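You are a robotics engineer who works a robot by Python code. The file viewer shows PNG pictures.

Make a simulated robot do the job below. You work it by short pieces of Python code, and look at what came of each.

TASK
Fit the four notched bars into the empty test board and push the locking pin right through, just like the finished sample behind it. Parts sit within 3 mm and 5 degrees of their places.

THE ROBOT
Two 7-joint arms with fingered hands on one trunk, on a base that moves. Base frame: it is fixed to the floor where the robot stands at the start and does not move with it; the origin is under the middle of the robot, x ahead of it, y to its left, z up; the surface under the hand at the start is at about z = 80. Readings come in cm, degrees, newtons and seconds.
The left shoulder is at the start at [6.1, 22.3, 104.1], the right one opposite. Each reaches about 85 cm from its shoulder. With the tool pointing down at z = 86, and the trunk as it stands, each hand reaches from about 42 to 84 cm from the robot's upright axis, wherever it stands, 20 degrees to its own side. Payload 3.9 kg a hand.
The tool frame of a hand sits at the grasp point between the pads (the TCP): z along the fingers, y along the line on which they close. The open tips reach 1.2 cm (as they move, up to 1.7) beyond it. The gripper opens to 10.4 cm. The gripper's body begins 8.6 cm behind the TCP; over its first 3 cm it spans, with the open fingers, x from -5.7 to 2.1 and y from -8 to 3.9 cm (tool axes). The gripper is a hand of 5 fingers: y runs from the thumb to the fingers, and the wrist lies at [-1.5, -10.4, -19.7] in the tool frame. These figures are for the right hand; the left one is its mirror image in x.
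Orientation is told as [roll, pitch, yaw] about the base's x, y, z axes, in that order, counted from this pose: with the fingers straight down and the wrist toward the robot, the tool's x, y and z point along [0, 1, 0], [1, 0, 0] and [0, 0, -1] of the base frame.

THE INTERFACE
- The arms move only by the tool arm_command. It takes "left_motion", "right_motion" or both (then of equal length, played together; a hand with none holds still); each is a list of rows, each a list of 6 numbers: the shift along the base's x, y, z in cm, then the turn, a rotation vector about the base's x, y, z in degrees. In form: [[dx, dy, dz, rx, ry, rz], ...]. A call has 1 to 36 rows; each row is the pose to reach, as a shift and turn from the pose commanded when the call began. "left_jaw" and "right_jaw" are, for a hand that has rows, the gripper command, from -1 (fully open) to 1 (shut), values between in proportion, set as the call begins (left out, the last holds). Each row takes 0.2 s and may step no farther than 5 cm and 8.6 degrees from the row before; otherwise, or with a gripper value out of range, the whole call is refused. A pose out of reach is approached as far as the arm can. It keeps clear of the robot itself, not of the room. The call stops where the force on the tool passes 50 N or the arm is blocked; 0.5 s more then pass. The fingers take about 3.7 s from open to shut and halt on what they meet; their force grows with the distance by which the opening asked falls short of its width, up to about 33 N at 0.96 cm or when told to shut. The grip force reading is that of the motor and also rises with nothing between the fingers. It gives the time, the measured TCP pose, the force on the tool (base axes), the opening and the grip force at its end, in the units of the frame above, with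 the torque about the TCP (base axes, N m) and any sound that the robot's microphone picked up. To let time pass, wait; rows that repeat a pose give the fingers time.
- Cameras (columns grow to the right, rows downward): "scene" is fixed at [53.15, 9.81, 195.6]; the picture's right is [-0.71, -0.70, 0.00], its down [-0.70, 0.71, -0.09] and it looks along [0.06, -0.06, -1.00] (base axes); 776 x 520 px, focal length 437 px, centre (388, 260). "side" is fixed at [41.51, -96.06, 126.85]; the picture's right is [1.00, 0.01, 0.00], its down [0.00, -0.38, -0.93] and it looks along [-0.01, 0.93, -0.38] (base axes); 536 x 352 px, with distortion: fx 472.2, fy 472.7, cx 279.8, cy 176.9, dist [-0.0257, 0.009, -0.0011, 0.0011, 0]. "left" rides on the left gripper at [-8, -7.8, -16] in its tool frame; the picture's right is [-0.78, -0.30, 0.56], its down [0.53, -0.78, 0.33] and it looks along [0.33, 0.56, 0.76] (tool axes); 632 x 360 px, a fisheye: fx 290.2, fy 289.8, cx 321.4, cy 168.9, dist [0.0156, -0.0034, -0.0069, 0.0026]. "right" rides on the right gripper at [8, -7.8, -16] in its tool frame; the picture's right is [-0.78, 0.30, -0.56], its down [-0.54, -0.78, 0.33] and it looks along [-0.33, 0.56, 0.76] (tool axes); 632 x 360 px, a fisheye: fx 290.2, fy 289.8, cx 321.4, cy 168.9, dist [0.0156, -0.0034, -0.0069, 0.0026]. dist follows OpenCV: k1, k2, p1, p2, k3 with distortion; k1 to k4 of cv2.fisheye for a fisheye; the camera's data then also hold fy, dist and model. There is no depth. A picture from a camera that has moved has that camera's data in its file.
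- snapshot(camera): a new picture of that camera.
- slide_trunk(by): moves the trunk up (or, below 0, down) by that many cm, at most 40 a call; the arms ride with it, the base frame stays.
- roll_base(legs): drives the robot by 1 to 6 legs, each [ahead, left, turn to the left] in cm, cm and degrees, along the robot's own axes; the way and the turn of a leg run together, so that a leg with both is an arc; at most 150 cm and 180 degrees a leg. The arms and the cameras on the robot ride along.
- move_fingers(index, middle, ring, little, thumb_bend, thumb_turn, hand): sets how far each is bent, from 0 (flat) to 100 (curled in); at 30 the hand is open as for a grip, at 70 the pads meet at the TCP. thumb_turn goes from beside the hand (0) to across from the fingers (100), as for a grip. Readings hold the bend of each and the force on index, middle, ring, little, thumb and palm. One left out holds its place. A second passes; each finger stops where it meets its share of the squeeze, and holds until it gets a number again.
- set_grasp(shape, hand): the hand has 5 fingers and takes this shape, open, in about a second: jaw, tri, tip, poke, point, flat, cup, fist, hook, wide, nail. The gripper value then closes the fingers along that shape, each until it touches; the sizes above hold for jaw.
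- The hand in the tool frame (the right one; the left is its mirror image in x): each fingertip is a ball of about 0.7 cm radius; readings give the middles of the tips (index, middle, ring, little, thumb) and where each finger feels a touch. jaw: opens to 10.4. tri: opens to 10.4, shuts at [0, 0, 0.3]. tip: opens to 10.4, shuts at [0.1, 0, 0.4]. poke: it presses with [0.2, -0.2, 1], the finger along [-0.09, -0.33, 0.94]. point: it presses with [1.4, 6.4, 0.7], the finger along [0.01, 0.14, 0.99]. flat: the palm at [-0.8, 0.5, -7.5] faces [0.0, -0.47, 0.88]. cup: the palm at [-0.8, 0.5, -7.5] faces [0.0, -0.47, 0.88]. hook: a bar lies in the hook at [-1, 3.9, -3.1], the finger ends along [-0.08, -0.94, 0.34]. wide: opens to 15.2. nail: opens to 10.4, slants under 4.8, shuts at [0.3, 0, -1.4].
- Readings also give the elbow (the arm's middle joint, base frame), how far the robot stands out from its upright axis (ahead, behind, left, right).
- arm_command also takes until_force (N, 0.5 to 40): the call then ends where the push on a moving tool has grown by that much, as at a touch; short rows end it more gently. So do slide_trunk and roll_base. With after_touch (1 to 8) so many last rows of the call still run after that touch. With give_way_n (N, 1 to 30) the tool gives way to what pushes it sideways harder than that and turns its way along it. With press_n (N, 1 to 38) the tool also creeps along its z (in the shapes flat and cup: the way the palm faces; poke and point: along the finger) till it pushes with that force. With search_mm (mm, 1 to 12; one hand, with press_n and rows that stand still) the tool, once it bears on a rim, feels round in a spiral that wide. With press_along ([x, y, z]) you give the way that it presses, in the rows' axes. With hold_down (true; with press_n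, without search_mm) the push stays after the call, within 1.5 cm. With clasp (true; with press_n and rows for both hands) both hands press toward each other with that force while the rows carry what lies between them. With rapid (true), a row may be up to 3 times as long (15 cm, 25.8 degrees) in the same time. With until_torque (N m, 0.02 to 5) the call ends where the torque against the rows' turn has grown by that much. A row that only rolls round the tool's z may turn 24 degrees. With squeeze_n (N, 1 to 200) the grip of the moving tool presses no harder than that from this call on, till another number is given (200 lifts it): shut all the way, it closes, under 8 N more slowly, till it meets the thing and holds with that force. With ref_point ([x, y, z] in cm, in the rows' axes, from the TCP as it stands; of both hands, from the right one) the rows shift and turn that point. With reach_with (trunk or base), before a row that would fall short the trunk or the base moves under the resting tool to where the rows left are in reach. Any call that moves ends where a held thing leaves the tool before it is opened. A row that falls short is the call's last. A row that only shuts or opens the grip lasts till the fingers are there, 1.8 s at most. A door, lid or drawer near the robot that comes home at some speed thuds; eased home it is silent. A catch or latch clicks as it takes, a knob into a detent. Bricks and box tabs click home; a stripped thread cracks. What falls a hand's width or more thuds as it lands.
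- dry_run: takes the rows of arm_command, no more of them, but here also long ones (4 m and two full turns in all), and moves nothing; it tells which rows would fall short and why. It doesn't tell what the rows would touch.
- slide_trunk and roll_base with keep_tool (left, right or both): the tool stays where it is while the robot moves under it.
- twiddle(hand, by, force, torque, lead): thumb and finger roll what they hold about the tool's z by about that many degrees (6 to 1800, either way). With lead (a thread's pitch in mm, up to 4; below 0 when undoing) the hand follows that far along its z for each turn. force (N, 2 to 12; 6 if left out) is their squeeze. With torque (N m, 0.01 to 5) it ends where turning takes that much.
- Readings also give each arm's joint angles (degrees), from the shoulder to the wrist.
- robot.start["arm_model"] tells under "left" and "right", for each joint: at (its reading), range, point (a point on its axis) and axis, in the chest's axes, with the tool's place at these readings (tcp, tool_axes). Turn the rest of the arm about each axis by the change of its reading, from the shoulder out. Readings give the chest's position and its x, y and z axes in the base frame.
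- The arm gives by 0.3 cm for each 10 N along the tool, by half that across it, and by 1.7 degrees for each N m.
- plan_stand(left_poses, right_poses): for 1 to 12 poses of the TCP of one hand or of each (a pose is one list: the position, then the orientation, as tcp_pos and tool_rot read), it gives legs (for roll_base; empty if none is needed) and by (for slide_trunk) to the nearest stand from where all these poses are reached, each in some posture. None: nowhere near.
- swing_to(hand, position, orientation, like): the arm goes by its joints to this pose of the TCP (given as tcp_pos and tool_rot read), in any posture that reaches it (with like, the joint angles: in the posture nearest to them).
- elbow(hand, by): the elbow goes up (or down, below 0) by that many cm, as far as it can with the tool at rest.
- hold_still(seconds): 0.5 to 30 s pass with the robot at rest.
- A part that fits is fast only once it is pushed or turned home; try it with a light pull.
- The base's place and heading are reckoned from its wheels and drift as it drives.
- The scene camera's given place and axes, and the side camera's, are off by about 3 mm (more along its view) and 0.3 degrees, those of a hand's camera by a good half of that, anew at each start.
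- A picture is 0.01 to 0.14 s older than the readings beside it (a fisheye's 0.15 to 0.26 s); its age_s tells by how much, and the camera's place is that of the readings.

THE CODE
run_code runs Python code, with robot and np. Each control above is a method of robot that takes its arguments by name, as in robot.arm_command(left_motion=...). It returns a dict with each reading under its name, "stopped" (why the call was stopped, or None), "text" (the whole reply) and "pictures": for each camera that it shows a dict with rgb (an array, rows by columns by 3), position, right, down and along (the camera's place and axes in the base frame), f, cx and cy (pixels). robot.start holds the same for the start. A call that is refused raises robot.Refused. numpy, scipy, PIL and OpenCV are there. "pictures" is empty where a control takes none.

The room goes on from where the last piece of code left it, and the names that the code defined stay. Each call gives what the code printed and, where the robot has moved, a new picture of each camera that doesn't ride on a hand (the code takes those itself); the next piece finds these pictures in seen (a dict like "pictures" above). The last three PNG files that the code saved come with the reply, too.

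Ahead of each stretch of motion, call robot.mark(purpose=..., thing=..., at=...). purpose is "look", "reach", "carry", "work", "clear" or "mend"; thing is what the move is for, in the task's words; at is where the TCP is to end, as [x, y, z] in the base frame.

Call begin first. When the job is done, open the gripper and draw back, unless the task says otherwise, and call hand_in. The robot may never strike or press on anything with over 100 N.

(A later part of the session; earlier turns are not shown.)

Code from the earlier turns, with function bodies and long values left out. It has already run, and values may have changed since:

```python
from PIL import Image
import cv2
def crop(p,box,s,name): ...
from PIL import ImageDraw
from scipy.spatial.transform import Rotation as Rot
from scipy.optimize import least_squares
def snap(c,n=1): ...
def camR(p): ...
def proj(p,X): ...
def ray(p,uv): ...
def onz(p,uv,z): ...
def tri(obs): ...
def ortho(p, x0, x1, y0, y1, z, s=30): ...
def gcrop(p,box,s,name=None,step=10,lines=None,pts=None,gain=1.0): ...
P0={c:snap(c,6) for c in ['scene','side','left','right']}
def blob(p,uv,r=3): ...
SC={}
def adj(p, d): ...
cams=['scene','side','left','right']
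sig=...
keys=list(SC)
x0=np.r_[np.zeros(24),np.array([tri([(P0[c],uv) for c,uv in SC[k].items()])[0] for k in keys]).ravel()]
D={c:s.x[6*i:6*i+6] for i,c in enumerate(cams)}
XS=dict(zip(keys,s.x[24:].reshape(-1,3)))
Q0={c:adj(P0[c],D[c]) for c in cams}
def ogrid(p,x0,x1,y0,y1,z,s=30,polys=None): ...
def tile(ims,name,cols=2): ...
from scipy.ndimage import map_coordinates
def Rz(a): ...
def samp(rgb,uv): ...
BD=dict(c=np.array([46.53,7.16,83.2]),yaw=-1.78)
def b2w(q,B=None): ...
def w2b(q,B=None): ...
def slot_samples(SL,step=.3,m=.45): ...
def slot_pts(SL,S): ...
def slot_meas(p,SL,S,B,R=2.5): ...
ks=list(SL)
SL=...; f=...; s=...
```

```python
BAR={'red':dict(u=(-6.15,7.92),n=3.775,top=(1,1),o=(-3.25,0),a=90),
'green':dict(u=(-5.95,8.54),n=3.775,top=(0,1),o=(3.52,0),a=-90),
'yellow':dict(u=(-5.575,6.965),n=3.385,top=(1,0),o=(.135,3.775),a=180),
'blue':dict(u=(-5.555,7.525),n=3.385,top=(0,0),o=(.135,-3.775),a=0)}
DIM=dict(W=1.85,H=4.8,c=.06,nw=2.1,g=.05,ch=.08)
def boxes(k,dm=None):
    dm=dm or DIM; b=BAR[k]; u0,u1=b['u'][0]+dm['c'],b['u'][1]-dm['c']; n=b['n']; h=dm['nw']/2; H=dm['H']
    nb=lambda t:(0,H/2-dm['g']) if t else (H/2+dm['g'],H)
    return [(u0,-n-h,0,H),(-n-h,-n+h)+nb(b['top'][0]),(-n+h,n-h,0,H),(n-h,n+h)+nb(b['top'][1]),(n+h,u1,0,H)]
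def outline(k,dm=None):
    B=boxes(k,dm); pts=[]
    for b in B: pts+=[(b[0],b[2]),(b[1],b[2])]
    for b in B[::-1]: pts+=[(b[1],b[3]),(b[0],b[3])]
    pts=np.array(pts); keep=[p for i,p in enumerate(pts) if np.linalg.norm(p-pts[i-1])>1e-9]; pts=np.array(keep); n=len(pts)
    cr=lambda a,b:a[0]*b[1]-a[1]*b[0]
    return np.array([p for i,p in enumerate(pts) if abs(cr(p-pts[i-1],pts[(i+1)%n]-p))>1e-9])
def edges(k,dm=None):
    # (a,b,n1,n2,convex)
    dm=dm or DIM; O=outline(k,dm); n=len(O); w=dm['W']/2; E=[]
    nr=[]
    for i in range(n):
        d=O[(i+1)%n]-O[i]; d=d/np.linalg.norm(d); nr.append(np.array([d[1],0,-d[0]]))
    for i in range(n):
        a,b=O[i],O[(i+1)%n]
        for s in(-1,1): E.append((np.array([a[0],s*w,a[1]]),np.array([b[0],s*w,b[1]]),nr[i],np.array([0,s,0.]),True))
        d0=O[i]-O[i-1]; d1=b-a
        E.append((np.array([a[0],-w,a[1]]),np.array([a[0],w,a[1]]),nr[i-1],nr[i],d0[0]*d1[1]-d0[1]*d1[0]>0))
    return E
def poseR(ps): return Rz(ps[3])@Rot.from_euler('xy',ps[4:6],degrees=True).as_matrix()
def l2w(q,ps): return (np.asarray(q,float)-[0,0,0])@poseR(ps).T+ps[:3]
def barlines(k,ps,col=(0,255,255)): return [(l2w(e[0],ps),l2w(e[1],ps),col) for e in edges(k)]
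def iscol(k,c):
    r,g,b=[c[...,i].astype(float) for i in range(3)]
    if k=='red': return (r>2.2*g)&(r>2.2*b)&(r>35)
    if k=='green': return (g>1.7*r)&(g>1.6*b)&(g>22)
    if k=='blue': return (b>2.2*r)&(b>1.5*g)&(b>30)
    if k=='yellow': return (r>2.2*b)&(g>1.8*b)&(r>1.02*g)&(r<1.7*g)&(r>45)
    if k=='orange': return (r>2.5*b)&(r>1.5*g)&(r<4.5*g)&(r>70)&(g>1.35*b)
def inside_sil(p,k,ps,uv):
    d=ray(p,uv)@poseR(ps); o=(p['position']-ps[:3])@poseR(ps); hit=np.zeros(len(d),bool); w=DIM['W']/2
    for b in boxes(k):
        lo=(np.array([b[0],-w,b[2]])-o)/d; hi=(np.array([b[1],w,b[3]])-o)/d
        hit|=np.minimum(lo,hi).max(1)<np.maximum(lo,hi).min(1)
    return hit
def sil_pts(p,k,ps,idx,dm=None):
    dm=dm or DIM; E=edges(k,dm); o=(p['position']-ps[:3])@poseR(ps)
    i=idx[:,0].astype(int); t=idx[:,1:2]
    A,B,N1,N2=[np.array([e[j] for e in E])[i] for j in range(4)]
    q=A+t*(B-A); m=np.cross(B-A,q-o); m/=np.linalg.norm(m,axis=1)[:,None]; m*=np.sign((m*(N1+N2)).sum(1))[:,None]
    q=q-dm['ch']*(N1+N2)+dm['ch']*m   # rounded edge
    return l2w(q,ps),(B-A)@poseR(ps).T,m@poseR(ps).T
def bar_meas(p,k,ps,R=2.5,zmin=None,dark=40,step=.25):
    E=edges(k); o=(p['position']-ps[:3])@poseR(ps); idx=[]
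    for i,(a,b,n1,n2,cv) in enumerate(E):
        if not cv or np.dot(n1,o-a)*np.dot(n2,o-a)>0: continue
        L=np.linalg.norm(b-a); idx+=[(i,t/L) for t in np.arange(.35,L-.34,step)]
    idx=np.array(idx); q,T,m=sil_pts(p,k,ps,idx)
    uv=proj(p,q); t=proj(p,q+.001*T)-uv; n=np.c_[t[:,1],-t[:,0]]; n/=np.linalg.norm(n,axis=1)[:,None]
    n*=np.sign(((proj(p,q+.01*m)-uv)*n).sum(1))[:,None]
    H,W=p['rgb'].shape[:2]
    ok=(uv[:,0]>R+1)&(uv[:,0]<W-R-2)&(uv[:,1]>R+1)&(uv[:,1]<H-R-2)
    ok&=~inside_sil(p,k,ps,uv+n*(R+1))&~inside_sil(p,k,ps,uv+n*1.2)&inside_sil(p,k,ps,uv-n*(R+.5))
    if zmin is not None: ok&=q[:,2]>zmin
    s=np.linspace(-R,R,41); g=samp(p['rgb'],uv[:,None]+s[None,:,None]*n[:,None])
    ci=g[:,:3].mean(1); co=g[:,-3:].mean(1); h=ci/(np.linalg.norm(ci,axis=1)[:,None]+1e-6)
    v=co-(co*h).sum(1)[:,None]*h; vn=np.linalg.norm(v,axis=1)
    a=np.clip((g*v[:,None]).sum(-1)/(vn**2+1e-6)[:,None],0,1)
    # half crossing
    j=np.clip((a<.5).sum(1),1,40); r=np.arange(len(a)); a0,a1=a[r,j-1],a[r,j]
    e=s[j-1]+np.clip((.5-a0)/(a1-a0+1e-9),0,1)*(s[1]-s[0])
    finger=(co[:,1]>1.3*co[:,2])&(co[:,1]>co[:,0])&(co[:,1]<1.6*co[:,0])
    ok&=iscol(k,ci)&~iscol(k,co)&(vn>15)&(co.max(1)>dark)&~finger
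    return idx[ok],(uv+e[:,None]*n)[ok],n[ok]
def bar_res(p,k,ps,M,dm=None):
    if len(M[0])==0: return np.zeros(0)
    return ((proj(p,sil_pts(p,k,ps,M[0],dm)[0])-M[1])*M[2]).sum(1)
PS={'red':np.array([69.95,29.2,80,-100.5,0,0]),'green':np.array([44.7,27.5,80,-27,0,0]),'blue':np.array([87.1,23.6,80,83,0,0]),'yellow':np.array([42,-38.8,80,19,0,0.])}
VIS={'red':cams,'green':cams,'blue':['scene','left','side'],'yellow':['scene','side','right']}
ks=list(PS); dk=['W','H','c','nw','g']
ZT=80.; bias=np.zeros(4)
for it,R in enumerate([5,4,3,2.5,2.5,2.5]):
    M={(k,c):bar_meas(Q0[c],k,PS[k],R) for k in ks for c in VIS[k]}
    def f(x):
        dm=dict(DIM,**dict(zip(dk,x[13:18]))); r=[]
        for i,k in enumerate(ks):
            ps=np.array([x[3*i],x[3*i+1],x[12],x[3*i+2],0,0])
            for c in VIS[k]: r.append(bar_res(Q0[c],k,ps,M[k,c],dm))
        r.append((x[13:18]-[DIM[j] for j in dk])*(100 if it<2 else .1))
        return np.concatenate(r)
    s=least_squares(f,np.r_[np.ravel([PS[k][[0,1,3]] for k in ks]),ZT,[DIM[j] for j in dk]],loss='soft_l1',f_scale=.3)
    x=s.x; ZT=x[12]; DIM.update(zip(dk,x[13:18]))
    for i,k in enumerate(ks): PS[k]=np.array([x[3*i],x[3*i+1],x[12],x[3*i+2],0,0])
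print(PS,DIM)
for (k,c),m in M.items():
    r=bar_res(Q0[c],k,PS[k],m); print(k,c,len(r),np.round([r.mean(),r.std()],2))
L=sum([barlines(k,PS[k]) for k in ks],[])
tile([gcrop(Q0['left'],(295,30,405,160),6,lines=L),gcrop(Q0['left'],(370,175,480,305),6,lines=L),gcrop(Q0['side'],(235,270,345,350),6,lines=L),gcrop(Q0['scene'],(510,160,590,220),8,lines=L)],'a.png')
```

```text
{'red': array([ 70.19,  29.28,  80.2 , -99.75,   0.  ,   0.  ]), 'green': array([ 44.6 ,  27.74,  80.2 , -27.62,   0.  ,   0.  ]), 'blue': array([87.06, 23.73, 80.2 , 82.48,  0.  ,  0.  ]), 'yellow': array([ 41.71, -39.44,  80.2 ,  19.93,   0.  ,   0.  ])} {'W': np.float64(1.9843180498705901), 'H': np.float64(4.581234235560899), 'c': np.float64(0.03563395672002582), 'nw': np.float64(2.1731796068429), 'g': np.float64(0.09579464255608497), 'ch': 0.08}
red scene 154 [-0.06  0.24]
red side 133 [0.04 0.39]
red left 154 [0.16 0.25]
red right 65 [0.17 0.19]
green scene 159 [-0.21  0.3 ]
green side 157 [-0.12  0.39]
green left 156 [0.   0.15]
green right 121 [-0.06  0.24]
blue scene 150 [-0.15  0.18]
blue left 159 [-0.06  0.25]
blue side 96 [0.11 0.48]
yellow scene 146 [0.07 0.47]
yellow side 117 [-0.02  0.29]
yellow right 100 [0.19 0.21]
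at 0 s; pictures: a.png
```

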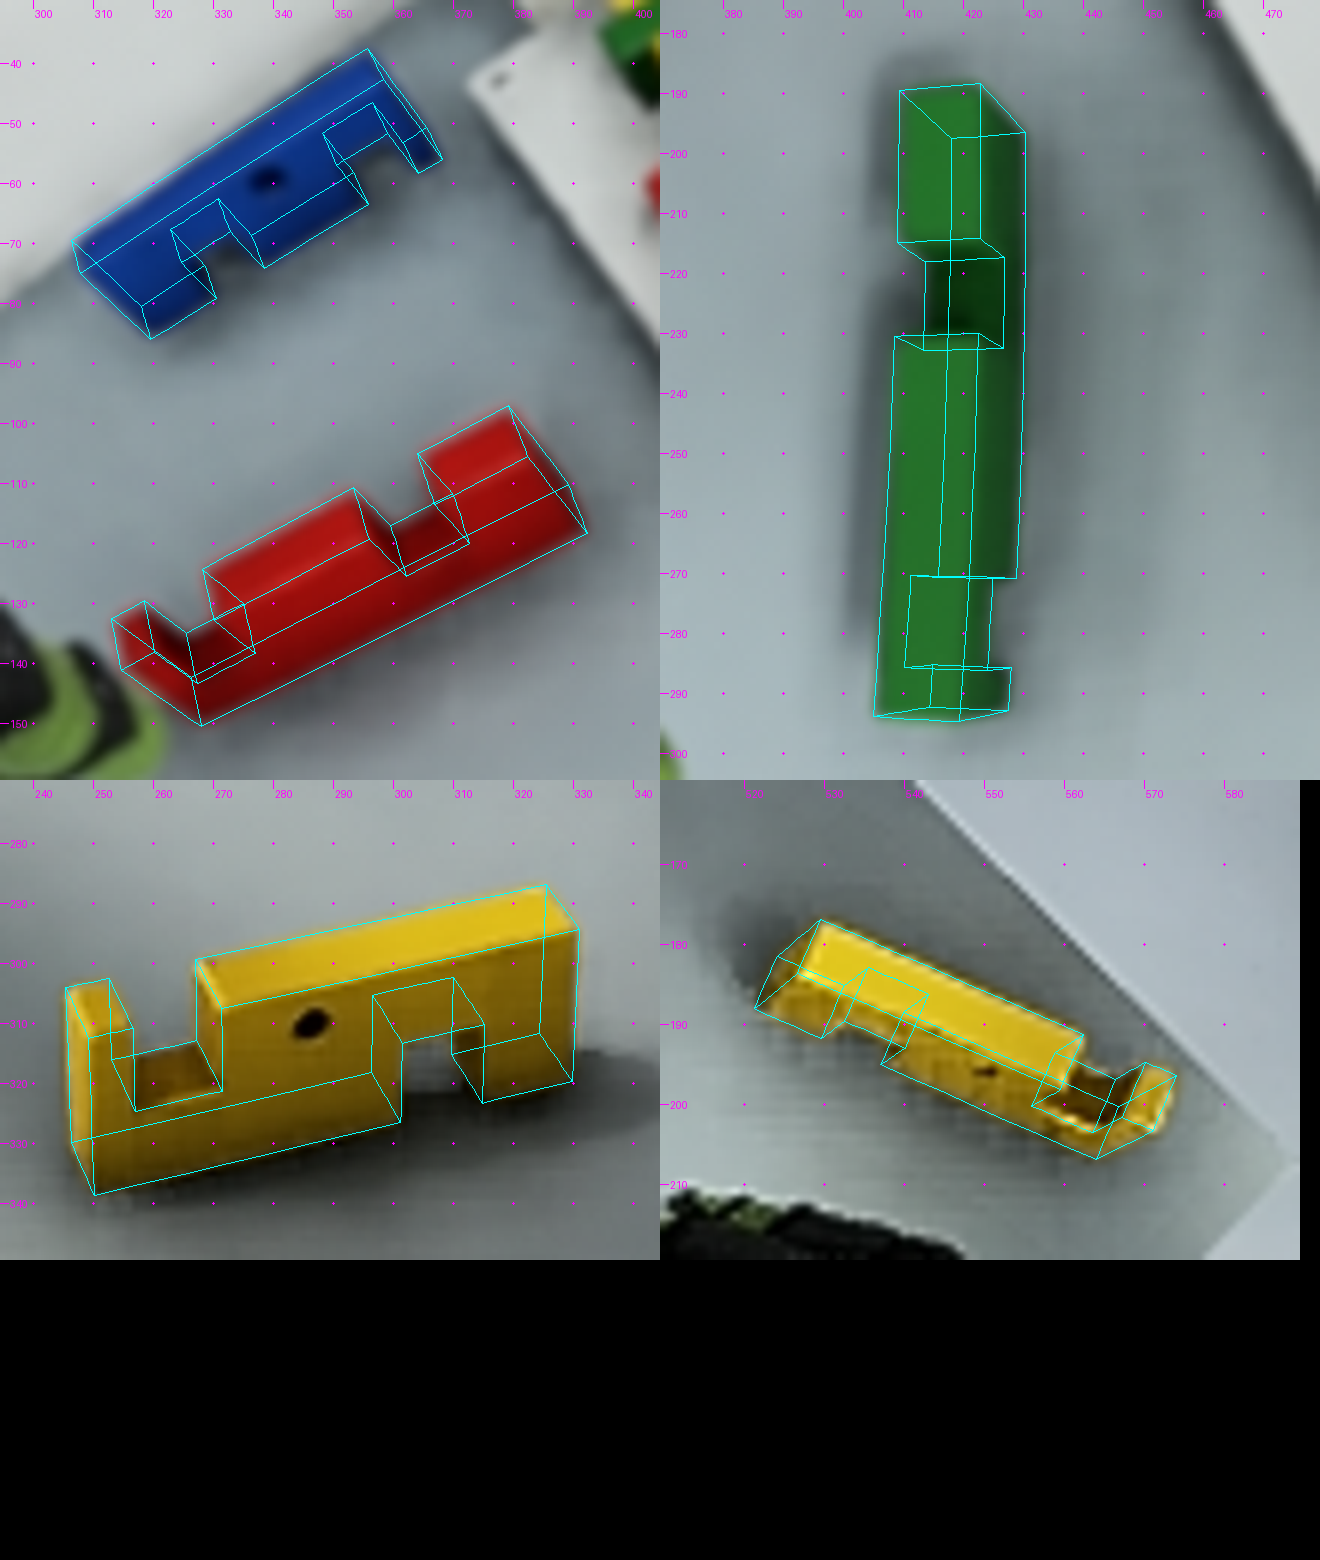

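```python
AM=robot.start['arm_model']
R0=np.array([[0,1,0],[1,0,0],[0,0,-1.]]).T
def toolR(rpy): return Rot.from_euler('xyz',rpy,degrees=True).as_matrix()@R0
def rpy_of(R): return Rot.from_matrix(R@R0.T).as_euler('xyz',degrees=True)
def fk(h,q,ch,full=False):
    m=AM[h]; R=np.eye(3); t=np.zeros(3); pts=[]; axs=[]
    for i in range(7):
        a=np.array(m['axis'][i]); a=a/np.linalg.norm(a); p=np.array(m['point'][i]); pts.append(R@p+t); axs.append(R@a)
        Ri=cv2.Rodrigues(a*np.radians(q[i]-m['at'][i]))[0]
        t=t+R@(p-Ri@p); R=R@Ri
    C,c=ch
    P_=C@(R@m['tcp']+t)+c; RR=C@R@np.array(m['tool_axes']).T
    return (P_,RR,np.array(pts)@C.T+c,np.array(axs)@C.T) if full else (P_,RR)
def chest(r): return (np.array(r['chest axes']).T,np.array(r['chest position']))
CH0=chest(robot.start)
for h in('left','right'):
    o=fk(h,AM[h]['at'],CH0,True); print(o[0],rpy_of(o[1])); print(o[2]); print(o[3])
def target(k,B=None):
    B=B or BD
    return np.r_[b2w([*BAR[k]['o'],-2.0],B),B['yaw']+BAR[k]['a'],0,0]
for k in BAR: print(k,target(k))
T={'red pick':('left',[70.2,29.3,83.5,0,0,-9.75]),'red place':('left',[43.3,7.3,84.5,0,0,178.3]),
'red pick2':('left',[70.2,29.3,83.5,0,0,170.25]),'red place2':('left',[43.3,7.3,84.5,0,0,-1.7]),
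'red pickR':('right',[70.2,29.3,83.5,0,0,-9.75]),'red placeR':('right',[43.3,7.3,84.5,0,0,178.3]),
'y pick':('right',[41.7,-39.4,83.5,0,0,-70]),'y place':('right',[46.8,10.9,84.5,0,0,88.3]),
'g pick':('left',[44.6,27.7,83.5,0,0,62.4]),'g place':('left',[50,7,84.5,0,0,-1.7]),
'g pickR':('right',[44.6,27.7,83.5,0,0,62.4]),'g placeR':('right',[50,7,84.5,0,0,-1.7]),
'b pick':('left',[87.1,23.7,83.5,0,0,-7.5]),'b place':('left',[46.6,3.4,84.5,0,0,-91.7]),
'pin pick':('right',[64.5,-27,82.5,0,0,0]),'pin place':('right',[46.4,-8,84.5,0,0,-1.7])}
for n,(h,p) in T.items():
    r=robot.plan_stand(**{h+'_poses':[p]}); print(n,r['text'])
```

```text
[ 44.19  27.31 107.18] [-0.01 -0.02  0.01]
[[  6.23  15.28 104.22]
 [  6.23  22.23 104.22]
 [ 11.79  30.33 104.07]
 [ 25.85  48.52 105.26]
 [ 29.39  42.99 112.65]
 [ 33.74  28.81 126.9 ]
 [ 37.05  28.82 122.51]]
[[ 0.   -1.   -0.  ]
 [ 0.03  0.    1.  ]
 [-0.57 -0.82  0.02]
 [ 0.63 -0.45 -0.64]
 [-0.21  0.69 -0.69]
 [-0.61 -0.65 -0.46]
 [-0.6   0.    0.8 ]]
[ 41.05 -14.85 109.24] [ 0.02 -0.03 -0.08]
[[  6.22 -15.43 104.22]
 [  6.23 -22.38 104.22]
 [ 13.   -28.96 106.93]
 [ 29.56 -43.01 114.59]
 [ 30.95 -34.82 119.96]
 [ 30.6  -16.34 128.96]
 [ 33.91 -16.35 124.57]]
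[[ 0.   -1.   -0.  ]
 [ 0.37  0.   -0.93]
 [ 0.69 -0.67  0.28]
 [-0.62 -0.35  0.7 ]
 [-0.02  0.9   0.44]
 [ 0.77 -0.27  0.58]
 [ 0.6  -0.   -0.8 ]]
red [43.28  7.26 81.2  88.26  0.    0.  ]
green [ 50.05   7.05  81.2  -91.74   0.     0.  ]
yellow [ 46.78  10.93  81.2  178.26   0.     0.  ]
blue [46.55  3.38 81.2  -1.74  0.    0.  ]
red pick legs: [[7.5, 0.0, 0.0]]
by: 0.0
red place legs: []
by: 0.0
red pick2 legs: [[22.5, 0.0, 0.0], [0.0, 0.0, -15.0]]
by: 0.0
red place2 legs: []
by: 0.0
red pickR legs: [[15.0, 22.5, 0.0]]
by: 0.0
red placeR legs: [[7.5, 0.0, 0.0]]
by: 0.0
y pick legs: []
by: 0.0
y place legs: []
by: 0.0
g pick legs: []
by: 0.0
g place legs: []
by: 0.0
g pickR legs: [[0.0, 7.5, 0.0]]
by: 0.0
g placeR legs: []
by: 0.0
b pick legs: [[22.5, 0.0, 0.0]]
by: 0.0
b place legs: []
by: 0.0
pin pick legs: []
by: 0.0
pin place legs: []
by: 0.0
at 0 s; pictures: scene, side
```

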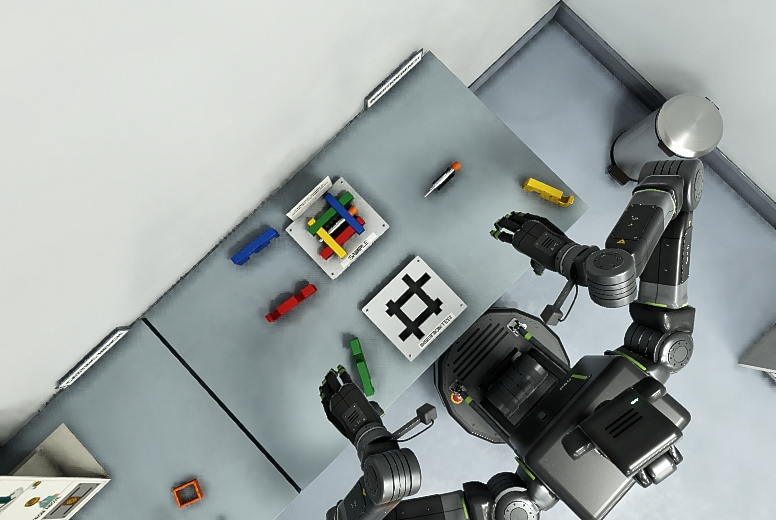

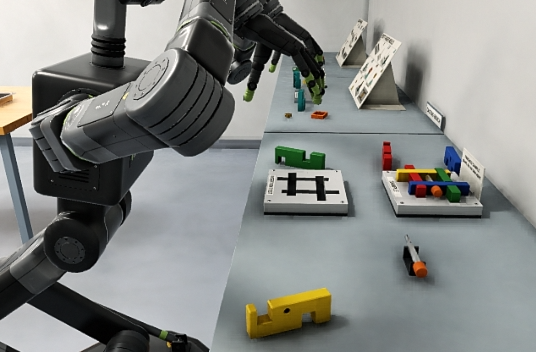

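```python
RNG=np.array(AM['left']['range'])
def jac(h,q,ch):
    P_,RR,pts,axs=fk(h,q,ch,True)
    return P_,RR,pts,np.vstack([np.cross(axs,P_-pts).T,axs.T*20])
def ik(h,pos,R,q0,ch,iters=60,center=0.0):
    q=np.array(q0,float)
    for it in range(iters):
        P_,RR,pts,J=jac(h,q,ch); e=np.r_[pos-P_,20*cv2.Rodrigues(R@RR.T)[0].ravel()]
        if np.linalg.norm(e)<.01 and (center==0 or it>3): break
        W=np.ones(7)
        for _ in range(3):
            Jw=J*W; Jp=Jw.T@np.linalg.inv(Jw@Jw.T+.5*np.eye(6)); dq=Jp@e
            if center and it<4:
                x=(q-RNG.mean(1))/(np.ptp(RNG,axis=1)/2); dq+=(np.eye(7)-Jp@Jw)@(-center*x**5*W)
            dq=np.degrees(dq); dq*=min(1,15/(np.abs(dq).max()+1e-9))
            bad=((q+dq<RNG[:,0])|(q+dq>RNG[:,1]))&(W>0)&((q<RNG[:,0]+.01)|(q>RNG[:,1]-.01))
            if not bad.any(): break
            W[bad]=0
        q=np.clip(q+dq,RNG[:,0],RNG[:,1])
    return q,np.linalg.norm(e),pts
def marg(q): return np.minimum(q-RNG[:,0],RNG[:,1]-q).min()
rs=np.random.RandomState(0)
def postures(h,p,ch,n=40):
    out=[]
    for i in range(n):
        q,e,pts=ik(h,np.array(p[:3]),toolR(p[3:]),rs.uniform(RNG[:,0],RNG[:,1]),ch)
        if e<.05: out.append((marg(q),q,pts[3]))
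    return sorted(out,key=lambda t:-t[0])
import time;t0=time.time()
for n in ['red pick','red place','y pick','y place','g pick','g place','b place']:
    h,p=T[n]; o=postures(h,p,CH0,30); print(n,len(o))
    for m,q,el in o[:5]: print('   ',round(m),q.round(),el.round())
print(time.time()-t0)
```

```text
red pick 25
    44 [ 78.  36. -48.  66.  55. -71.   9.] [32. 40. 95.]
    44 [ 78.  36. -47.  66.  55. -71.   9.] [32. 40. 95.]
    35 [ 70.  27. -25.  66.  39. -80.   1.] [33. 36. 91.]
    32 [ 68.  22. -15.  66.  31. -83.  -4.] [33. 34. 89.]
    21 [ 70.  -2.  24.  66.  -5. -89. -29.] [35. 22. 89.]
red place 6
    12 [105.  19. -97.  82. -52. 103.  63.] [ 38.  31. 107.]
    9 [ 101.   19.  -92.   82.  124. -106. -115.] [ 38.  31. 105.]
    3 [ 131.    5. -140.   82.  161.  -85. -142.] [ 35.  24. 120.]
    2 [ 94.  19. -80.  82. -63. 113.  69.] [ 38.  31. 101.]
    0 [  92.   19.  -77.   82.  115. -115. -110.] [ 38.  31. 100.]
y pick 25
    16 [-41. 112.  43. 128.  64. -95. 126.] [ 18. -52. 112.]
    16 [-41. 112.  43. 128.  64. -95. 126.] [ 18. -52. 112.]
    16 [-28. 121.  25. 128.  69. -85. 131.] [ 18. -50. 117.]
    15 [ -51.  109.   55.  128.   62. -100.  124.] [ 18. -53. 109.]
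    13 [ 124.   72. -119.  128.   61. -102.  123.] [ 17. -53. 108.]
y place 16
    37 [105.  14. -96.  90. 105. -49. -17.] [ 38. -28. 107.]
    36 [ 109.   13. -102.   90.  111.  -45.  -19.] [ 38. -28. 109.]
    36 [ 110.   13. -103.   90.  111.  -44.  -19.] [ 38. -28. 109.]
    36 [ 90.  13. -76.  90.  88. -65. -15.] [ 38. -28.  99.]
    33 [ 119.   10. -114.   90.  127.  -35.  -27.] [ 37. -26. 114.]
g pick 18
    18 [ 129.   47. -126.  126.   72.  -94.  138.] [ 27.  45. 115.]
    12 [ 118.   51. -113.  126.   68. -103.  135.] [ 27.  47. 110.]
    10 [-45. 137.  46. 126.  75. -88. 140.] [ 27.  44. 117.]
    10 [-56. 131.  60. 126.  70. -99. 136.] [ 27.  46. 112.]
    8 [-42. 139.  42. 126.  76. -85. 140.] [ 27.  43. 119.]
g place 11
    26 [ 125.   28. -118.  118.   62.  -66.   97.] [ 34.  36. 116.]
    21 [ 88.  32. -76. 118.  47. -94.  77.] [34. 38. 98.]
    18 [ 134.   23. -129.  118.   65.  -56.  102.] [ 32.  33. 120.]
    12 [  76.   28.  -62.  118. -140.  103. -112.] [34. 36. 93.]
    4 [  63.   20.  -47.  118.   27. -111.   54.] [32. 32. 86.]
b place 14
    43 [ 108.   36. -100.  101.  115.  -52.  -36.] [ 34.  40. 107.]
    33 [ 74.  29. -54. 101.  88. -82. -29.] [33. 37. 92.]
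    31 [ 114.   35. -109.  101.  -57.   46.  141.] [ 33.  39. 110.]
    29 [ 110.   36. -103.  101.  -62.   50.  143.] [ 34.  40. 109.]
    21 [ 127.   30. -126.  101.  141.  -37.  -52.] [ 33.  37. 116.]
1.6995859146118164
at 0 s; pictures: none, as the robot has not moved
```

```python
CMD={h:(np.array(robot.start[h+'_tcp_pos'],float),toolR(robot.start[h+'_tool_rot'])) for h in('left','right')}
def rows_to(h,poses):
    p0,R_=CMD[h]
    return [list(map(float,np.r_[np.array(p[:3])-p0,Rot.from_matrix(toolR(p[3:])@R_.T).as_rotvec(degrees=True)])) for p in poses]
def dry(h,poses):
    r=robot.dry_run(**{h+'_motion':rows_to(h,poses)}); print(r['text']); return r
r=dry('left',[[70.2,29.3,92,0,0,-9.75],[70.2,29.3,83.5,0,0,-9.75],[70.2,29.3,92,0,0,-9.75],[60,22,92,0,0,-60],[50,14,92,0,0,-120],[45,9,91,0,0,-165],[43.3,7.3,88,0,0,-181.7],[43.3,7.3,84.5,0,0,-181.7],[43.3,7.3,92,0,0,-181.7],[46,14,94,0,0,-100],[46,20,94,0,0,-20],[44.6,27.7,92,0,0,62.4],[44.6,27.7,83.5,0,0,62.4],[44.6,27.7,92,0,0,62.4],[50,7,92,0,0,-1.7],[50,7,84.5,0,0,-1.7]])
print(r.keys())
r=dry('right',[[41.7,-39.4,92,0,0,-70],[41.7,-39.4,83.5,0,0,-70],[41.7,-39.4,92,0,0,-70],[46,-15,93,0,0,10],[46.8,10.9,92,0,0,88.3],[46.8,10.9,84.5,0,0,88.3]])
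r=dry('left',[[87.1,23.7,92,0,0,-7.5],[87.1,23.7,83.5,0,0,-7.5]])
```

```text
left hand would fall short: row 7, 8, 9, 10 (row 7: joint 3, 7 at its end (1 is at the shoulder); short by 0.7 cm and 52.0 degrees; another posture of the arm reaches the last pose; with reach_with the robot looks for a place from which the rows are in reach)
left fingertips at the last pose, as now bent (base frame): [[55.6, 6.3, 84.4], [55.7, 8.0, 84.3], [55.9, 9.6, 84.7], [55.6, 11.2, 86.6], [43.9, 7.2, 84.5]]
dict_keys(['stopped', 'text', 'left hand would fall short', 'left fingertips at the last pose, as now bent (base frame)', 'pictures'])
every row is in reach
right fingertips at the last pose, as now bent (base frame): [[46.2, 16.6, 84.3], [47.9, 16.6, 84.2], [49.6, 16.6, 84.6], [51.1, 16.3, 86.5], [46.5, 4.9, 84.3]]
left hand would fall short: row 1, 2 (row 1: the arm is stretched; short by 9.0 cm and 2.0 degrees; no clear posture reaches the last pose from here; it does with the base 10.0 cm ahead and 0.0 to the left and the trunk moved by -15.0; with reach_with the robot looks for a place from which the rows are in reach)
left fingertips at the last pose, as now bent (base frame): [[92.6, 22.4, 83.4], [92.9, 24.0, 83.3], [93.2, 25.7, 83.7], [93.1, 27.2, 85.6], [81.1, 24.5, 83.5]]
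at 0 s; pictures: scene, side
```

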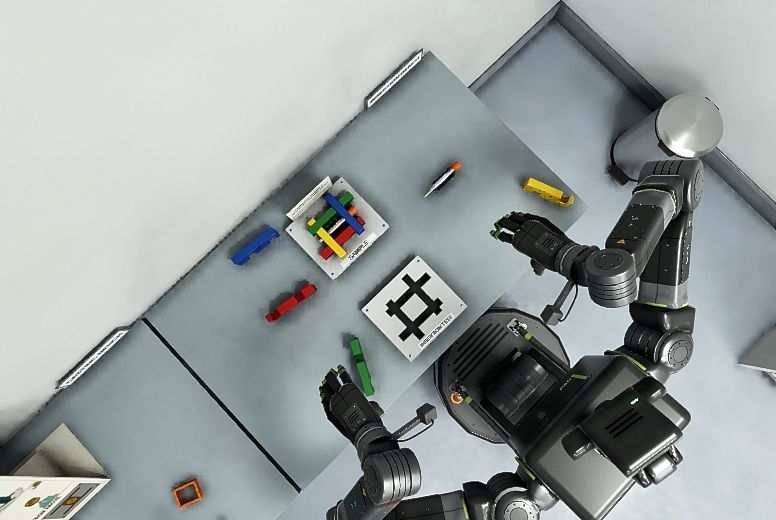

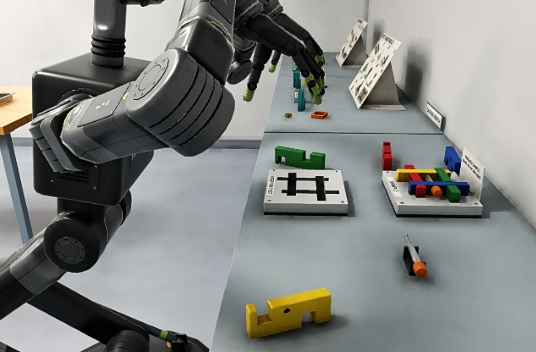

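```python
def dryq(h,poses):
    r=robot.dry_run(**{h+'_motion':rows_to(h,poses)}); return r['text'].split('\n')[0][:230]
def lin(a,b,n): 
    a=np.array(a,float); b=np.array(b,float); return [a+(b-a)*(i+1)/n for i in range(n)]
for dz in (0,5,10,15,20):
  for end in (-181.7,178.3):
    A=[70.2,29.3,90-dz,0,0,-9.75]; B=[43.3,7.3,89-dz,0,0,end]
    ps=[A,[70.2,29.3,83.5-dz,0,0,-9.75],A]+lin(A,B,24)+lin(B,[43.3,7.3,84.5-dz,0,0,end],3)
    print(dz,end,dryq('left',ps))
```

```text
0 -181.7 left hand would fall short: row 27, 28, 29, 30 (row 27: joint 3, 7 at its end (1 is at the shoulder); short by 0.4 cm and 51.0 degrees; another posture of the arm reaches the last pose; with reach_with the robot looks for a place 
0 178.3 left hand would fall short: row 22, 23, 24, 25, 26, 27, 28, 29, 30 (row 22: joint 3, 7 at its end (1 is at the shoulder); short by 0.9 cm and 5.0 degrees; another posture of the arm reaches the last pose; with reach_with the robot
5 -181.7 left hand would fall short: row 27, 28, 29, 30 (row 27: joint 3, 7 at its end (1 is at the shoulder); short by 0.3 cm and 56.0 degrees; another posture of the arm reaches the last pose; with reach_with the robot looks for a place 
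5 178.3 left hand would fall short: row 22, 23, 24, 25, 26, 27, 28, 29, 30 (row 22: joint 3, 7 at its end (1 is at the shoulder); short by 1.5 cm and 8.0 degrees; another posture of the arm reaches the last pose; with reach_with the robot
10 -181.7 left hand would fall short: row 27, 28, 29, 30 (row 27: joint 3, 7 at its end (1 is at the shoulder); short by 0.3 cm and 64.0 degrees; another posture of the arm reaches the last pose; with reach_with the robot looks for a place 
10 178.3 left hand would fall short: row 21, 22, 23, 24, 25, 26, 27, 28, 29, 30 (row 21: joint 3, 7 at its end (1 is at the shoulder); short by 0.6 cm and 3.0 degrees; another posture of the arm reaches the last pose; with reach_with the r
15 -181.7 left hand would fall short: row 27, 28, 29, 30 (row 27: joint 6, 7 at its end (1 is at the shoulder); short by 0.6 cm and 93.0 degrees; another posture of the arm reaches the last pose; with reach_with the robot looks for a place 
15 178.3 left hand would fall short: row 21, 22, 23, 24, 25, 26, 27, 28, 29, 30 (row 21: joint 3, 7 at its end (1 is at the shoulder); short by 1.1 cm and 6.0 degrees; another posture of the arm reaches the last pose; with reach_with the r
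20 -181.7 left hand would fall short: row 27, 28, 29, 30 (row 27: joint 6, 7 at its end (1 is at the shoulder); short by 0.5 cm and 91.0 degrees; another posture of the arm reaches the last pose; with reach_with the robot looks for a place 
20 178.3 left hand would fall short: row 21, 22, 23, 24, 25, 26, 27, 28, 29, 30 (row 21: joint 3, 7 at its end (1 is at the shoulder); short by 1.4 cm and 7.0 degrees; another posture of the arm reaches the last pose; with reach_with the r
at 0 s; pictures: scene, side
```

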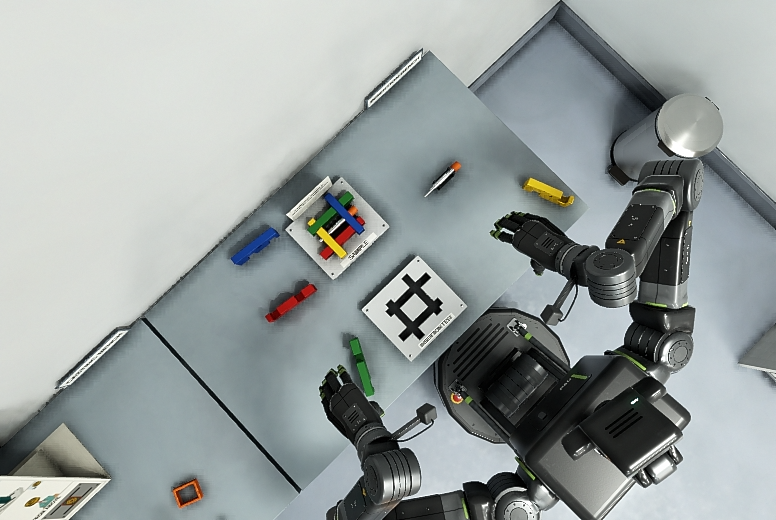

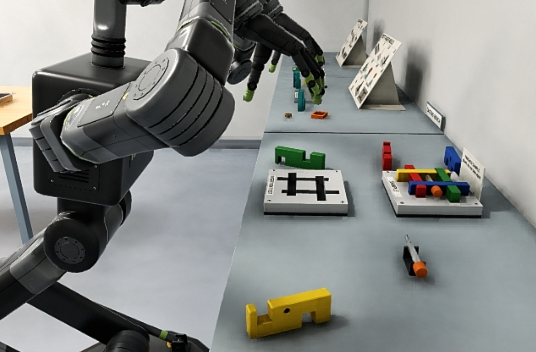

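```python
def rows_to(h,poses):
    p0,R_=CMD[h]; out=[]; prev=np.zeros(3)
    for p in poses:
        rv=Rot.from_matrix(toolR(p[3:])@R_.T).as_rotvec(degrees=True); n=np.linalg.norm(rv)
        if n>1e-6:
            alt=rv*(1-360/n)
            if np.linalg.norm(alt-prev)<np.linalg.norm(rv-prev): rv=alt
        prev=rv; out.append(list(map(float,np.r_[np.array(p[:3])-p0,rv])))
    return out
for dz in (0,5,10,15):
  for end in (-181.7,-190):
    A=[70.2,29.3,90-dz,0,0,-9.75]; B=[43.3,7.3,89-dz,0,0,end]
    ps=[A,[70.2,29.3,83.5-dz,0,0,-9.75],A]+lin(A,B,24)+lin(B,[43.3,7.3,84.5-dz,0,0,end],3)
    print(dz,end,dryq('left',ps))
```

```text
0 -181.7 every row is in reach
0 -190 every row is in reach
5 -181.7 every row is in reach
5 -190 every row is in reach
10 -181.7 every row is in reach
10 -190 every row is in reach
15 -181.7 every row is in reach
15 -190 every row is in reach
at 0 s; pictures: scene, side
```

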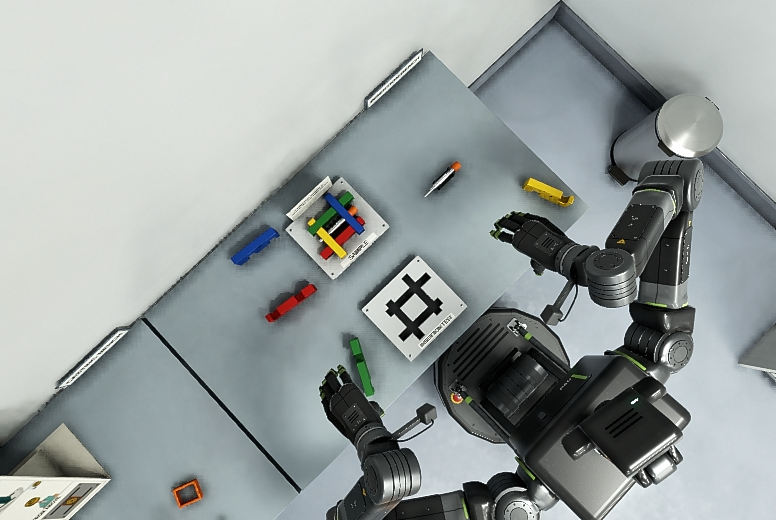

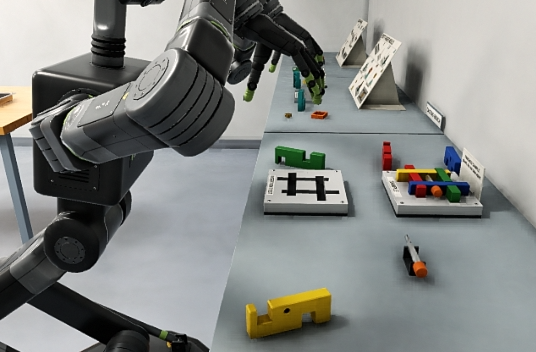

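```python
from scipy.ndimage import gaussian_filter1d
LAST=robot.start
def upd(r):
    global LAST
    LAST=r
    for h in('left','right'):
        if h+'_tcp_pos' in r: CMD[h]=(np.array(r[h+'_tcp_pos'],float),toolR(r[h+'_tool_rot']))
    return r
def show(r,h):
    print('stopped:',r['stopped'],'clock',r.get('clock'))
    for k in ['tcp_pos','tool_rot','wrist_force','ft_torque','grip_width','grip_force','finger forces','fingertips','joint angles','elbow']: print('  ',k,r.get(h+'_'+k))
    ex={k:v for k,v in r.items() if k not in robot.start}
    print('   chest',r.get('chest position'),ex)
def cur(h,near=None):
    p=np.r_[CMD[h][0],rpy_of(CMD[h][1])]
    if near is not None: p[5]+=360*np.round((near-p[5])/360)
    return p
def path(h,wps,v=4.0,w=7.5,blend=1.0):
    W=np.array([cur(h,wps[0][5])]+[np.array(q,float) for q in wps])
    d=np.diff(W,axis=0); c=np.maximum(np.linalg.norm(d[:,:3],axis=1)/v,np.linalg.norm(d[:,3:],axis=1)/w)+1e-6
    s=np.r_[0,np.cumsum(c)]; S=s[-1]; g=np.linspace(0,S,400)
    Y=np.stack([np.interp(g,s,W[:,j]) for j in range(6)],1)
    if len(wps)>1 and blend>0:
        Z=np.vstack([2*Y[0]-Y[:0:-1],Y,2*Y[-1]-Y[-2::-1]]); Y=gaussian_filter1d(Z,blend*.4/S*400,axis=0)[399:799]
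    n=max(2,int(np.ceil(S+2))) if S>.6 else 2
    sp=np.minimum(1,np.minimum(np.arange(n)+.5,n-np.arange(n)-.5)/2); t=np.cumsum(sp)/sp.sum()*S
    return list(np.stack([np.interp(t,g,Y[:,j]) for j in range(6)],1))
def go(h,wps,v=4.0,w=7.5,blend=1.0,jaw=None,quiet=False,**kw):
    ps=path(h,wps,v,w,blend); assert len(ps)<=36,len(ps)
    a={h+'_motion':rows_to(h,ps)}
    if jaw is not None: a[h+'_jaw']=float(jaw)
    r=upd(robot.arm_command(**a,**kw))
    if not quiet: show(r,h)
    return r
jw=lambda wd:1-2*wd/10.4
def mark(p,t,at): robot.mark(purpose=p,thing=t,at=[float(round(x,2)) for x in at[:3]])
g=l2w([.7,0,DIM['H']-.55],PS['red']); print(g)
pre=[g[0],g[1],g[2]+4.5,0,0,PS['red'][3]+90]
mark('reach','red notched bar',g)
r=go('left',[[g[0]-5,g[1],g[2]+12,0,0,-8],pre],jaw=jw(4.5))
P1=snap('left',4); print({k:v for k,v in P1.items() if k!='rgb'})
Q1=adj(P1,D['left'])
def tipsw(r,h): return np.array(r[h+'_fingertips'])@toolR(r[h+'_tool_rot']).T+r[h+'_tcp_pos']
gcrop(Q1,(0,0,632,360),2.4,'a.png',step=0,lines=sum([barlines(k,PS[k]) for k in ks],[]),pts=list(XS.values())+list(tipsw(r,'left')))
```

```text
[70.08 28.59 84.23]
stopped: None clock 3.2
   tcp_pos [70.07, 28.76, 89.03]
   tool_rot [-0.1, -0.2, -9.4]
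   wrist_force [0.0, -0.7, 0.0]
   ft_torque [0.03, -0.02, 0.03]
   grip_width 4.53
   grip_force 0.1
   finger forces [0.0, 0.0, 0.0, 0.1, 0.0, 0.1]
   fingertips [[-0.58, 3.02, 0.41], [1.18, 2.91, 0.35], [2.73, 2.98, 0.02], [4.22, 3.2, -1.14], [-0.02, -3.13, 0.35]]
   joint angles [87.3, 38.1, -55.2, 67.7, 61.1, -73.7, 13.0]
   elbow [32.61, 41.2, 99.27]
   chest [2.42, 0.01, 104.83] {"left joints allow a turn about the tool's z of": [50.0, -100.0]}
{'position': array([ 60.99,  22.2 , 105.07]), 'right': array([-0.42, -0.72, -0.56]), 'down': array([-0.68,  0.66, -0.34]), 'along': array([ 0.61,  0.23, -0.76]), 'f': 290.2, 'cx': 321.4, 'cy': 168.9, 'fy': 289.8, 'dist': array([ 0.02, -0.  , -0.01,  0.  ]), 'model': 'fisheye', 'age_s': 0.176}
at 3 s; pictures: scene, side, a.png
```

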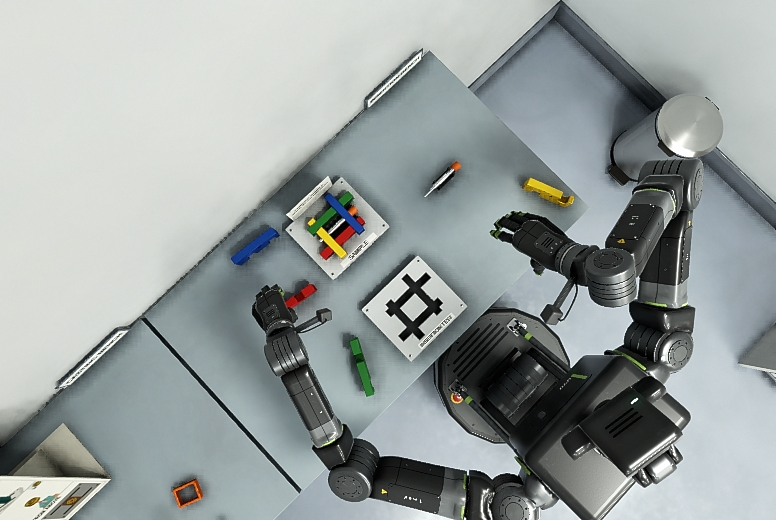

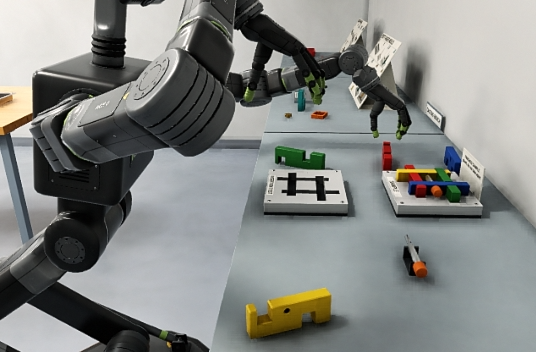

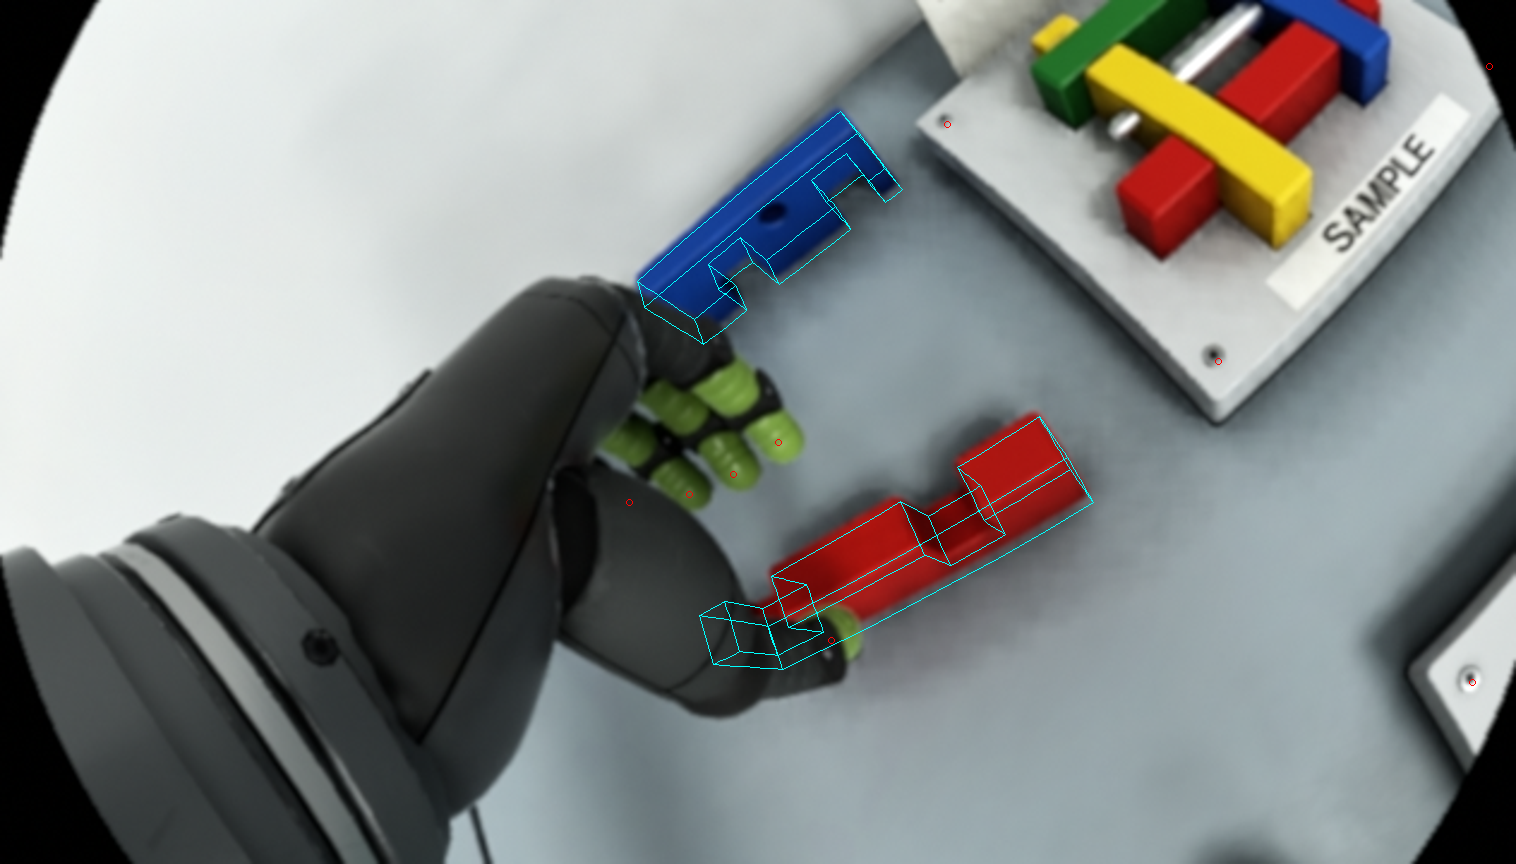

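```python
def find_screws(p,q,r=4,names=None):
    o={}
    for k,X in XS.items():
        if names and k not in names: continue
        uv=proj(q,X)
        if 10<uv[0]<620 and 10<uv[1]<350: o[k]=blob(p,blob(p,uv,r+1),r)
    return o
OBS=[dict(p=P0[c],c=c,sc={k:SC[k][c] for k in SC if c in SC[k]},bars=[k for k in ks if c in VIS[k]]) for c in cams]
OBS.append(dict(p=P1,c='left',sc=find_screws(P1,Q1,names=['sFL','sNL','FL']),bars=['red','blue']))
print(OBS[-1]['sc'])
def BA(pn=(.05,.08),rounds=2):
    global ZT
    for o in OBS: o.setdefault('d',np.zeros(6))
    for rd in range(rounds):
        for o in OBS:
            q=adj(o['p'],D[o['c']]+o['d']); o['M']={k:bar_meas(q,k,PS[k],4 if rd==0 and o is OBS[-1] else 2.5,step=.5) for k in o['bars']}
        n=len(OBS)
        def f(x):
            Dd={c:x[6*i:6*i+6] for i,c in enumerate(cams)}; X=dict(zip(keys,x[24:48].reshape(-1,3))); b=x[48:61]; dd=x[61:].reshape(-1,6); r=[]
            for c in cams: r.append(Dd[c]/sig[c])
            z=x[26:48:3]; r.append((z-z.mean())/.02)
            ps={k:np.array([b[3*i],b[3*i+1],b[12],b[3*i+2],0,0]) for i,k in enumerate(ks)}
            for o,d in zip(OBS,dd):
                q=adj(o['p'],Dd[o['c']]+d); r.append(d/(np.repeat(pn,3) if o['c'] in('left','right') else 1e-3))
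                for k,uv in o['sc'].items(): r.append((proj(q,X[k])-uv)/.3)
                for k,m in o['M'].items():
                    if 'c'+k not in o or o['c'+k][0] is not m: o['c'+k]=(m,(sil_pts(q,k,ps[k],m[0])[0]-ps[k][:3])@poseR(ps[k]))
                    r.append(((proj(q,l2w(o['c'+k][1],ps[k]))-m[1])*m[2]).sum(1)/1.0)
            return np.concatenate(r)
        x0=np.r_[np.ravel([D[c] for c in cams]),np.ravel([XS[k] for k in keys]),np.ravel([PS[k][[0,1,3]] for k in ks]),ZT,np.ravel([o['d'] for o in OBS])]
        s=least_squares(f,x0,loss='soft_l1',f_scale=2,max_nfev=12); x=s.x
        for i,c in enumerate(cams): D[c]=x[6*i:6*i+6]
        XS.update(zip(keys,x[24:48].reshape(-1,3))); b=x[48:61]; ZT=b[12]
        for i,k in enumerate(ks): PS[k]=np.array([b[3*i],b[3*i+1],b[12],b[3*i+2],0,0])
        for o,d in zip(OBS,x[61:].reshape(-1,6)): o['d']=d
    print('cost',s.cost); print(D); print(XS); print(PS); print([o['d'] for o in OBS[2:]])
SCB={k:w2b(XS[k]) for k in['FR','FL','NL','NR']}; print(SCB)
t0=time.time();BA();print(time.time()-t0)
```

```text
{'FL': array([612.03, 281.51]), 'sFL': array([392.8 ,  49.32]), 'sNL': array([505.42, 147.32])}
{'FR': array([ 7.96, -9.16,  0.  ]), 'FL': array([ 7.97,  9.16, -0.  ]), 'NL': array([-7.96,  9.17,  0.  ]), 'NR': array([-7.96, -9.17,  0.01])}
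cost 58.1477865121797
{'scene': array([ 0.02,  0.13, -0.36, -0.04, -0.02,  0.12]), 'side': array([ 0.12, -0.11,  0.32, -0.08,  0.04,  0.1 ]), 'left': array([ 0.1 , -0.05,  0.22, -0.  , -0.03, -0.01]), 'right': array([ 0.08,  0.08, -0.11, -0.1 , -0.05,  0.05])}
{'FR': array([54.28, -2.3 , 83.18]), 'FL': array([54.87, 16.01, 83.18]), 'NL': array([38.94, 16.52, 83.18]), 'NR': array([38.36, -1.81, 83.18]), 'sFR': array([83.13, -3.16, 83.18]), 'sFL': array([83.68, 15.11, 83.18]), 'sNL': array([67.8 , 15.6 , 83.18]), 'sNR': array([67.17, -2.71, 83.18])}
{'red': array([ 70.3 ,  29.2 ,  80.22, -99.86,   0.  ,   0.  ]), 'green': array([ 44.7 ,  27.68,  80.22, -27.63,   0.  ,   0.  ]), 'blue': array([87.17, 23.61, 80.22, 82.39,  0.  ,  0.  ]), 'yellow': array([ 41.74, -39.5 ,  80.22,  20.05,   0.  ,   0.  ])}
[array([-0.03, -0.06,  0.  ,  0.1 , -0.05,  0.01]), array([ 0.01,  0.01, -0.  , -0.02, -0.01,  0.01]), array([ 0.04,  0.05,  0.  , -0.1 ,  0.04, -0.01])]
2.5617449283599854
at 3 s; pictures: none, as the robot has not moved
```

```python
def board_from(XS):
    c=np.mean([XS[k] for k in SCB],0); A=np.array([SCB[k][:2] for k in SCB]); B=np.array([XS[k][:2]-c[:2] for k in SCB])
    return dict(c=c,yaw=np.degrees(np.arctan2((A[:,0]*B[:,1]-A[:,1]*B[:,0]).sum(),(A*B).sum())))
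BD=board_from(XS); print(BD)
def fitbar(qs,k,ps0,sg=(1,1,1,5,5,5),Rs=(6,4,2.5,2.5),zmin=None,ws=None,verbose=True,piv=(0,0,0),dark=40):
    ps=np.array(ps0,float); ws=ws or [1]*len(qs); c0=l2w(piv,ps0)
    for R in Rs:
        M=[bar_meas(q,k,ps,R if q.get('model')=='fisheye' else min(R,2.5),zmin,dark) for q in qs]
        f=lambda x:np.concatenate([w*bar_res(q,k,x,m)/.5 for q,m,w in zip(qs,M,ws)]+[np.r_[l2w(piv,x)-c0,x[3:]-ps0[3:]]/np.array(sg)])
        s=least_squares(f,ps,loss='soft_l1',f_scale=1); ps=s.x
    if verbose: print(k,ps,'n',[len(m[0]) for m in M],'rms',np.round([np.sqrt(np.mean(bar_res(q,k,ps,m)**2)) if len(m[0]) else 0 for q,m in zip(qs,M)],2),'sd',np.sqrt(np.diag(np.linalg.inv(s.jac.T@s.jac))))
    return ps
pr=fitbar([adj(P1,D['left'])],'red',PS['red'],sg=(1,1,.002,5,.01,.01))
g=l2w([.7,0,DIM['H']-.6],pr); print(g)
r=go('left',[[*g,0,0,pr[3]+90]],v=2.5)
P2=snap('left',4); Q2=adj(P2,D['left'])
pr2=fitbar([Q2],'red',pr,sg=(1,1,.002,5,.01,.01))
print('tcp in bar',(CMD['left'][0]-pr2[:3])@poseR(pr2))
gcrop(Q2,(200,60,500,330),4,'a.png',step=0,lines=barlines('red',pr2),pts=list(tipsw(r,'left')))
```

```text
{'c': array([46.61,  7.1 , 83.18]), 'yaw': np.float64(-1.8027089525602857)}
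red [ 70.43  29.18  80.22 -99.89  -0.    -0.  ] n [110] rms [0.21] sd [0.01 0.01 0.   0.1  0.01 0.01]
[70.31 28.49 84.2 ]
stopped: None clock 4.4
   tcp_pos [70.23, 28.49, 84.16]
   tool_rot [-0.1, 0.0, -10.0]
   wrist_force [-0.5, 0.2, -0.4]
   ft_torque [0.0, 0.04, -0.02]
   grip_width 4.53
   grip_force 0.1
   finger forces [0.1, 0.0, 0.0, 0.0, 0.0, 0.0]
   fingertips [[-0.58, 3.02, 0.41], [1.18, 2.91, 0.35], [2.73, 2.98, 0.02], [4.22, 3.2, -1.14], [-0.02, -3.13, 0.35]]
   joint angles [82.3, 37.9, -55.5, 67.5, 59.5, -68.7, 12.7]
   elbow [31.91, 41.04, 97.19]
   chest [2.43, 0.01, 104.83] {"left joints allow a turn about the tool's z of": [50.0, -100.0]}
red [ 70.23  29.22  80.22 -99.76   0.     0.  ] n [95] rms [0.3] sd [0.01 0.01 0.   0.14 0.01 0.01]
tcp in bar [0.72 0.12 3.94]
at 4 s; pictures: scene, side, a.png
```

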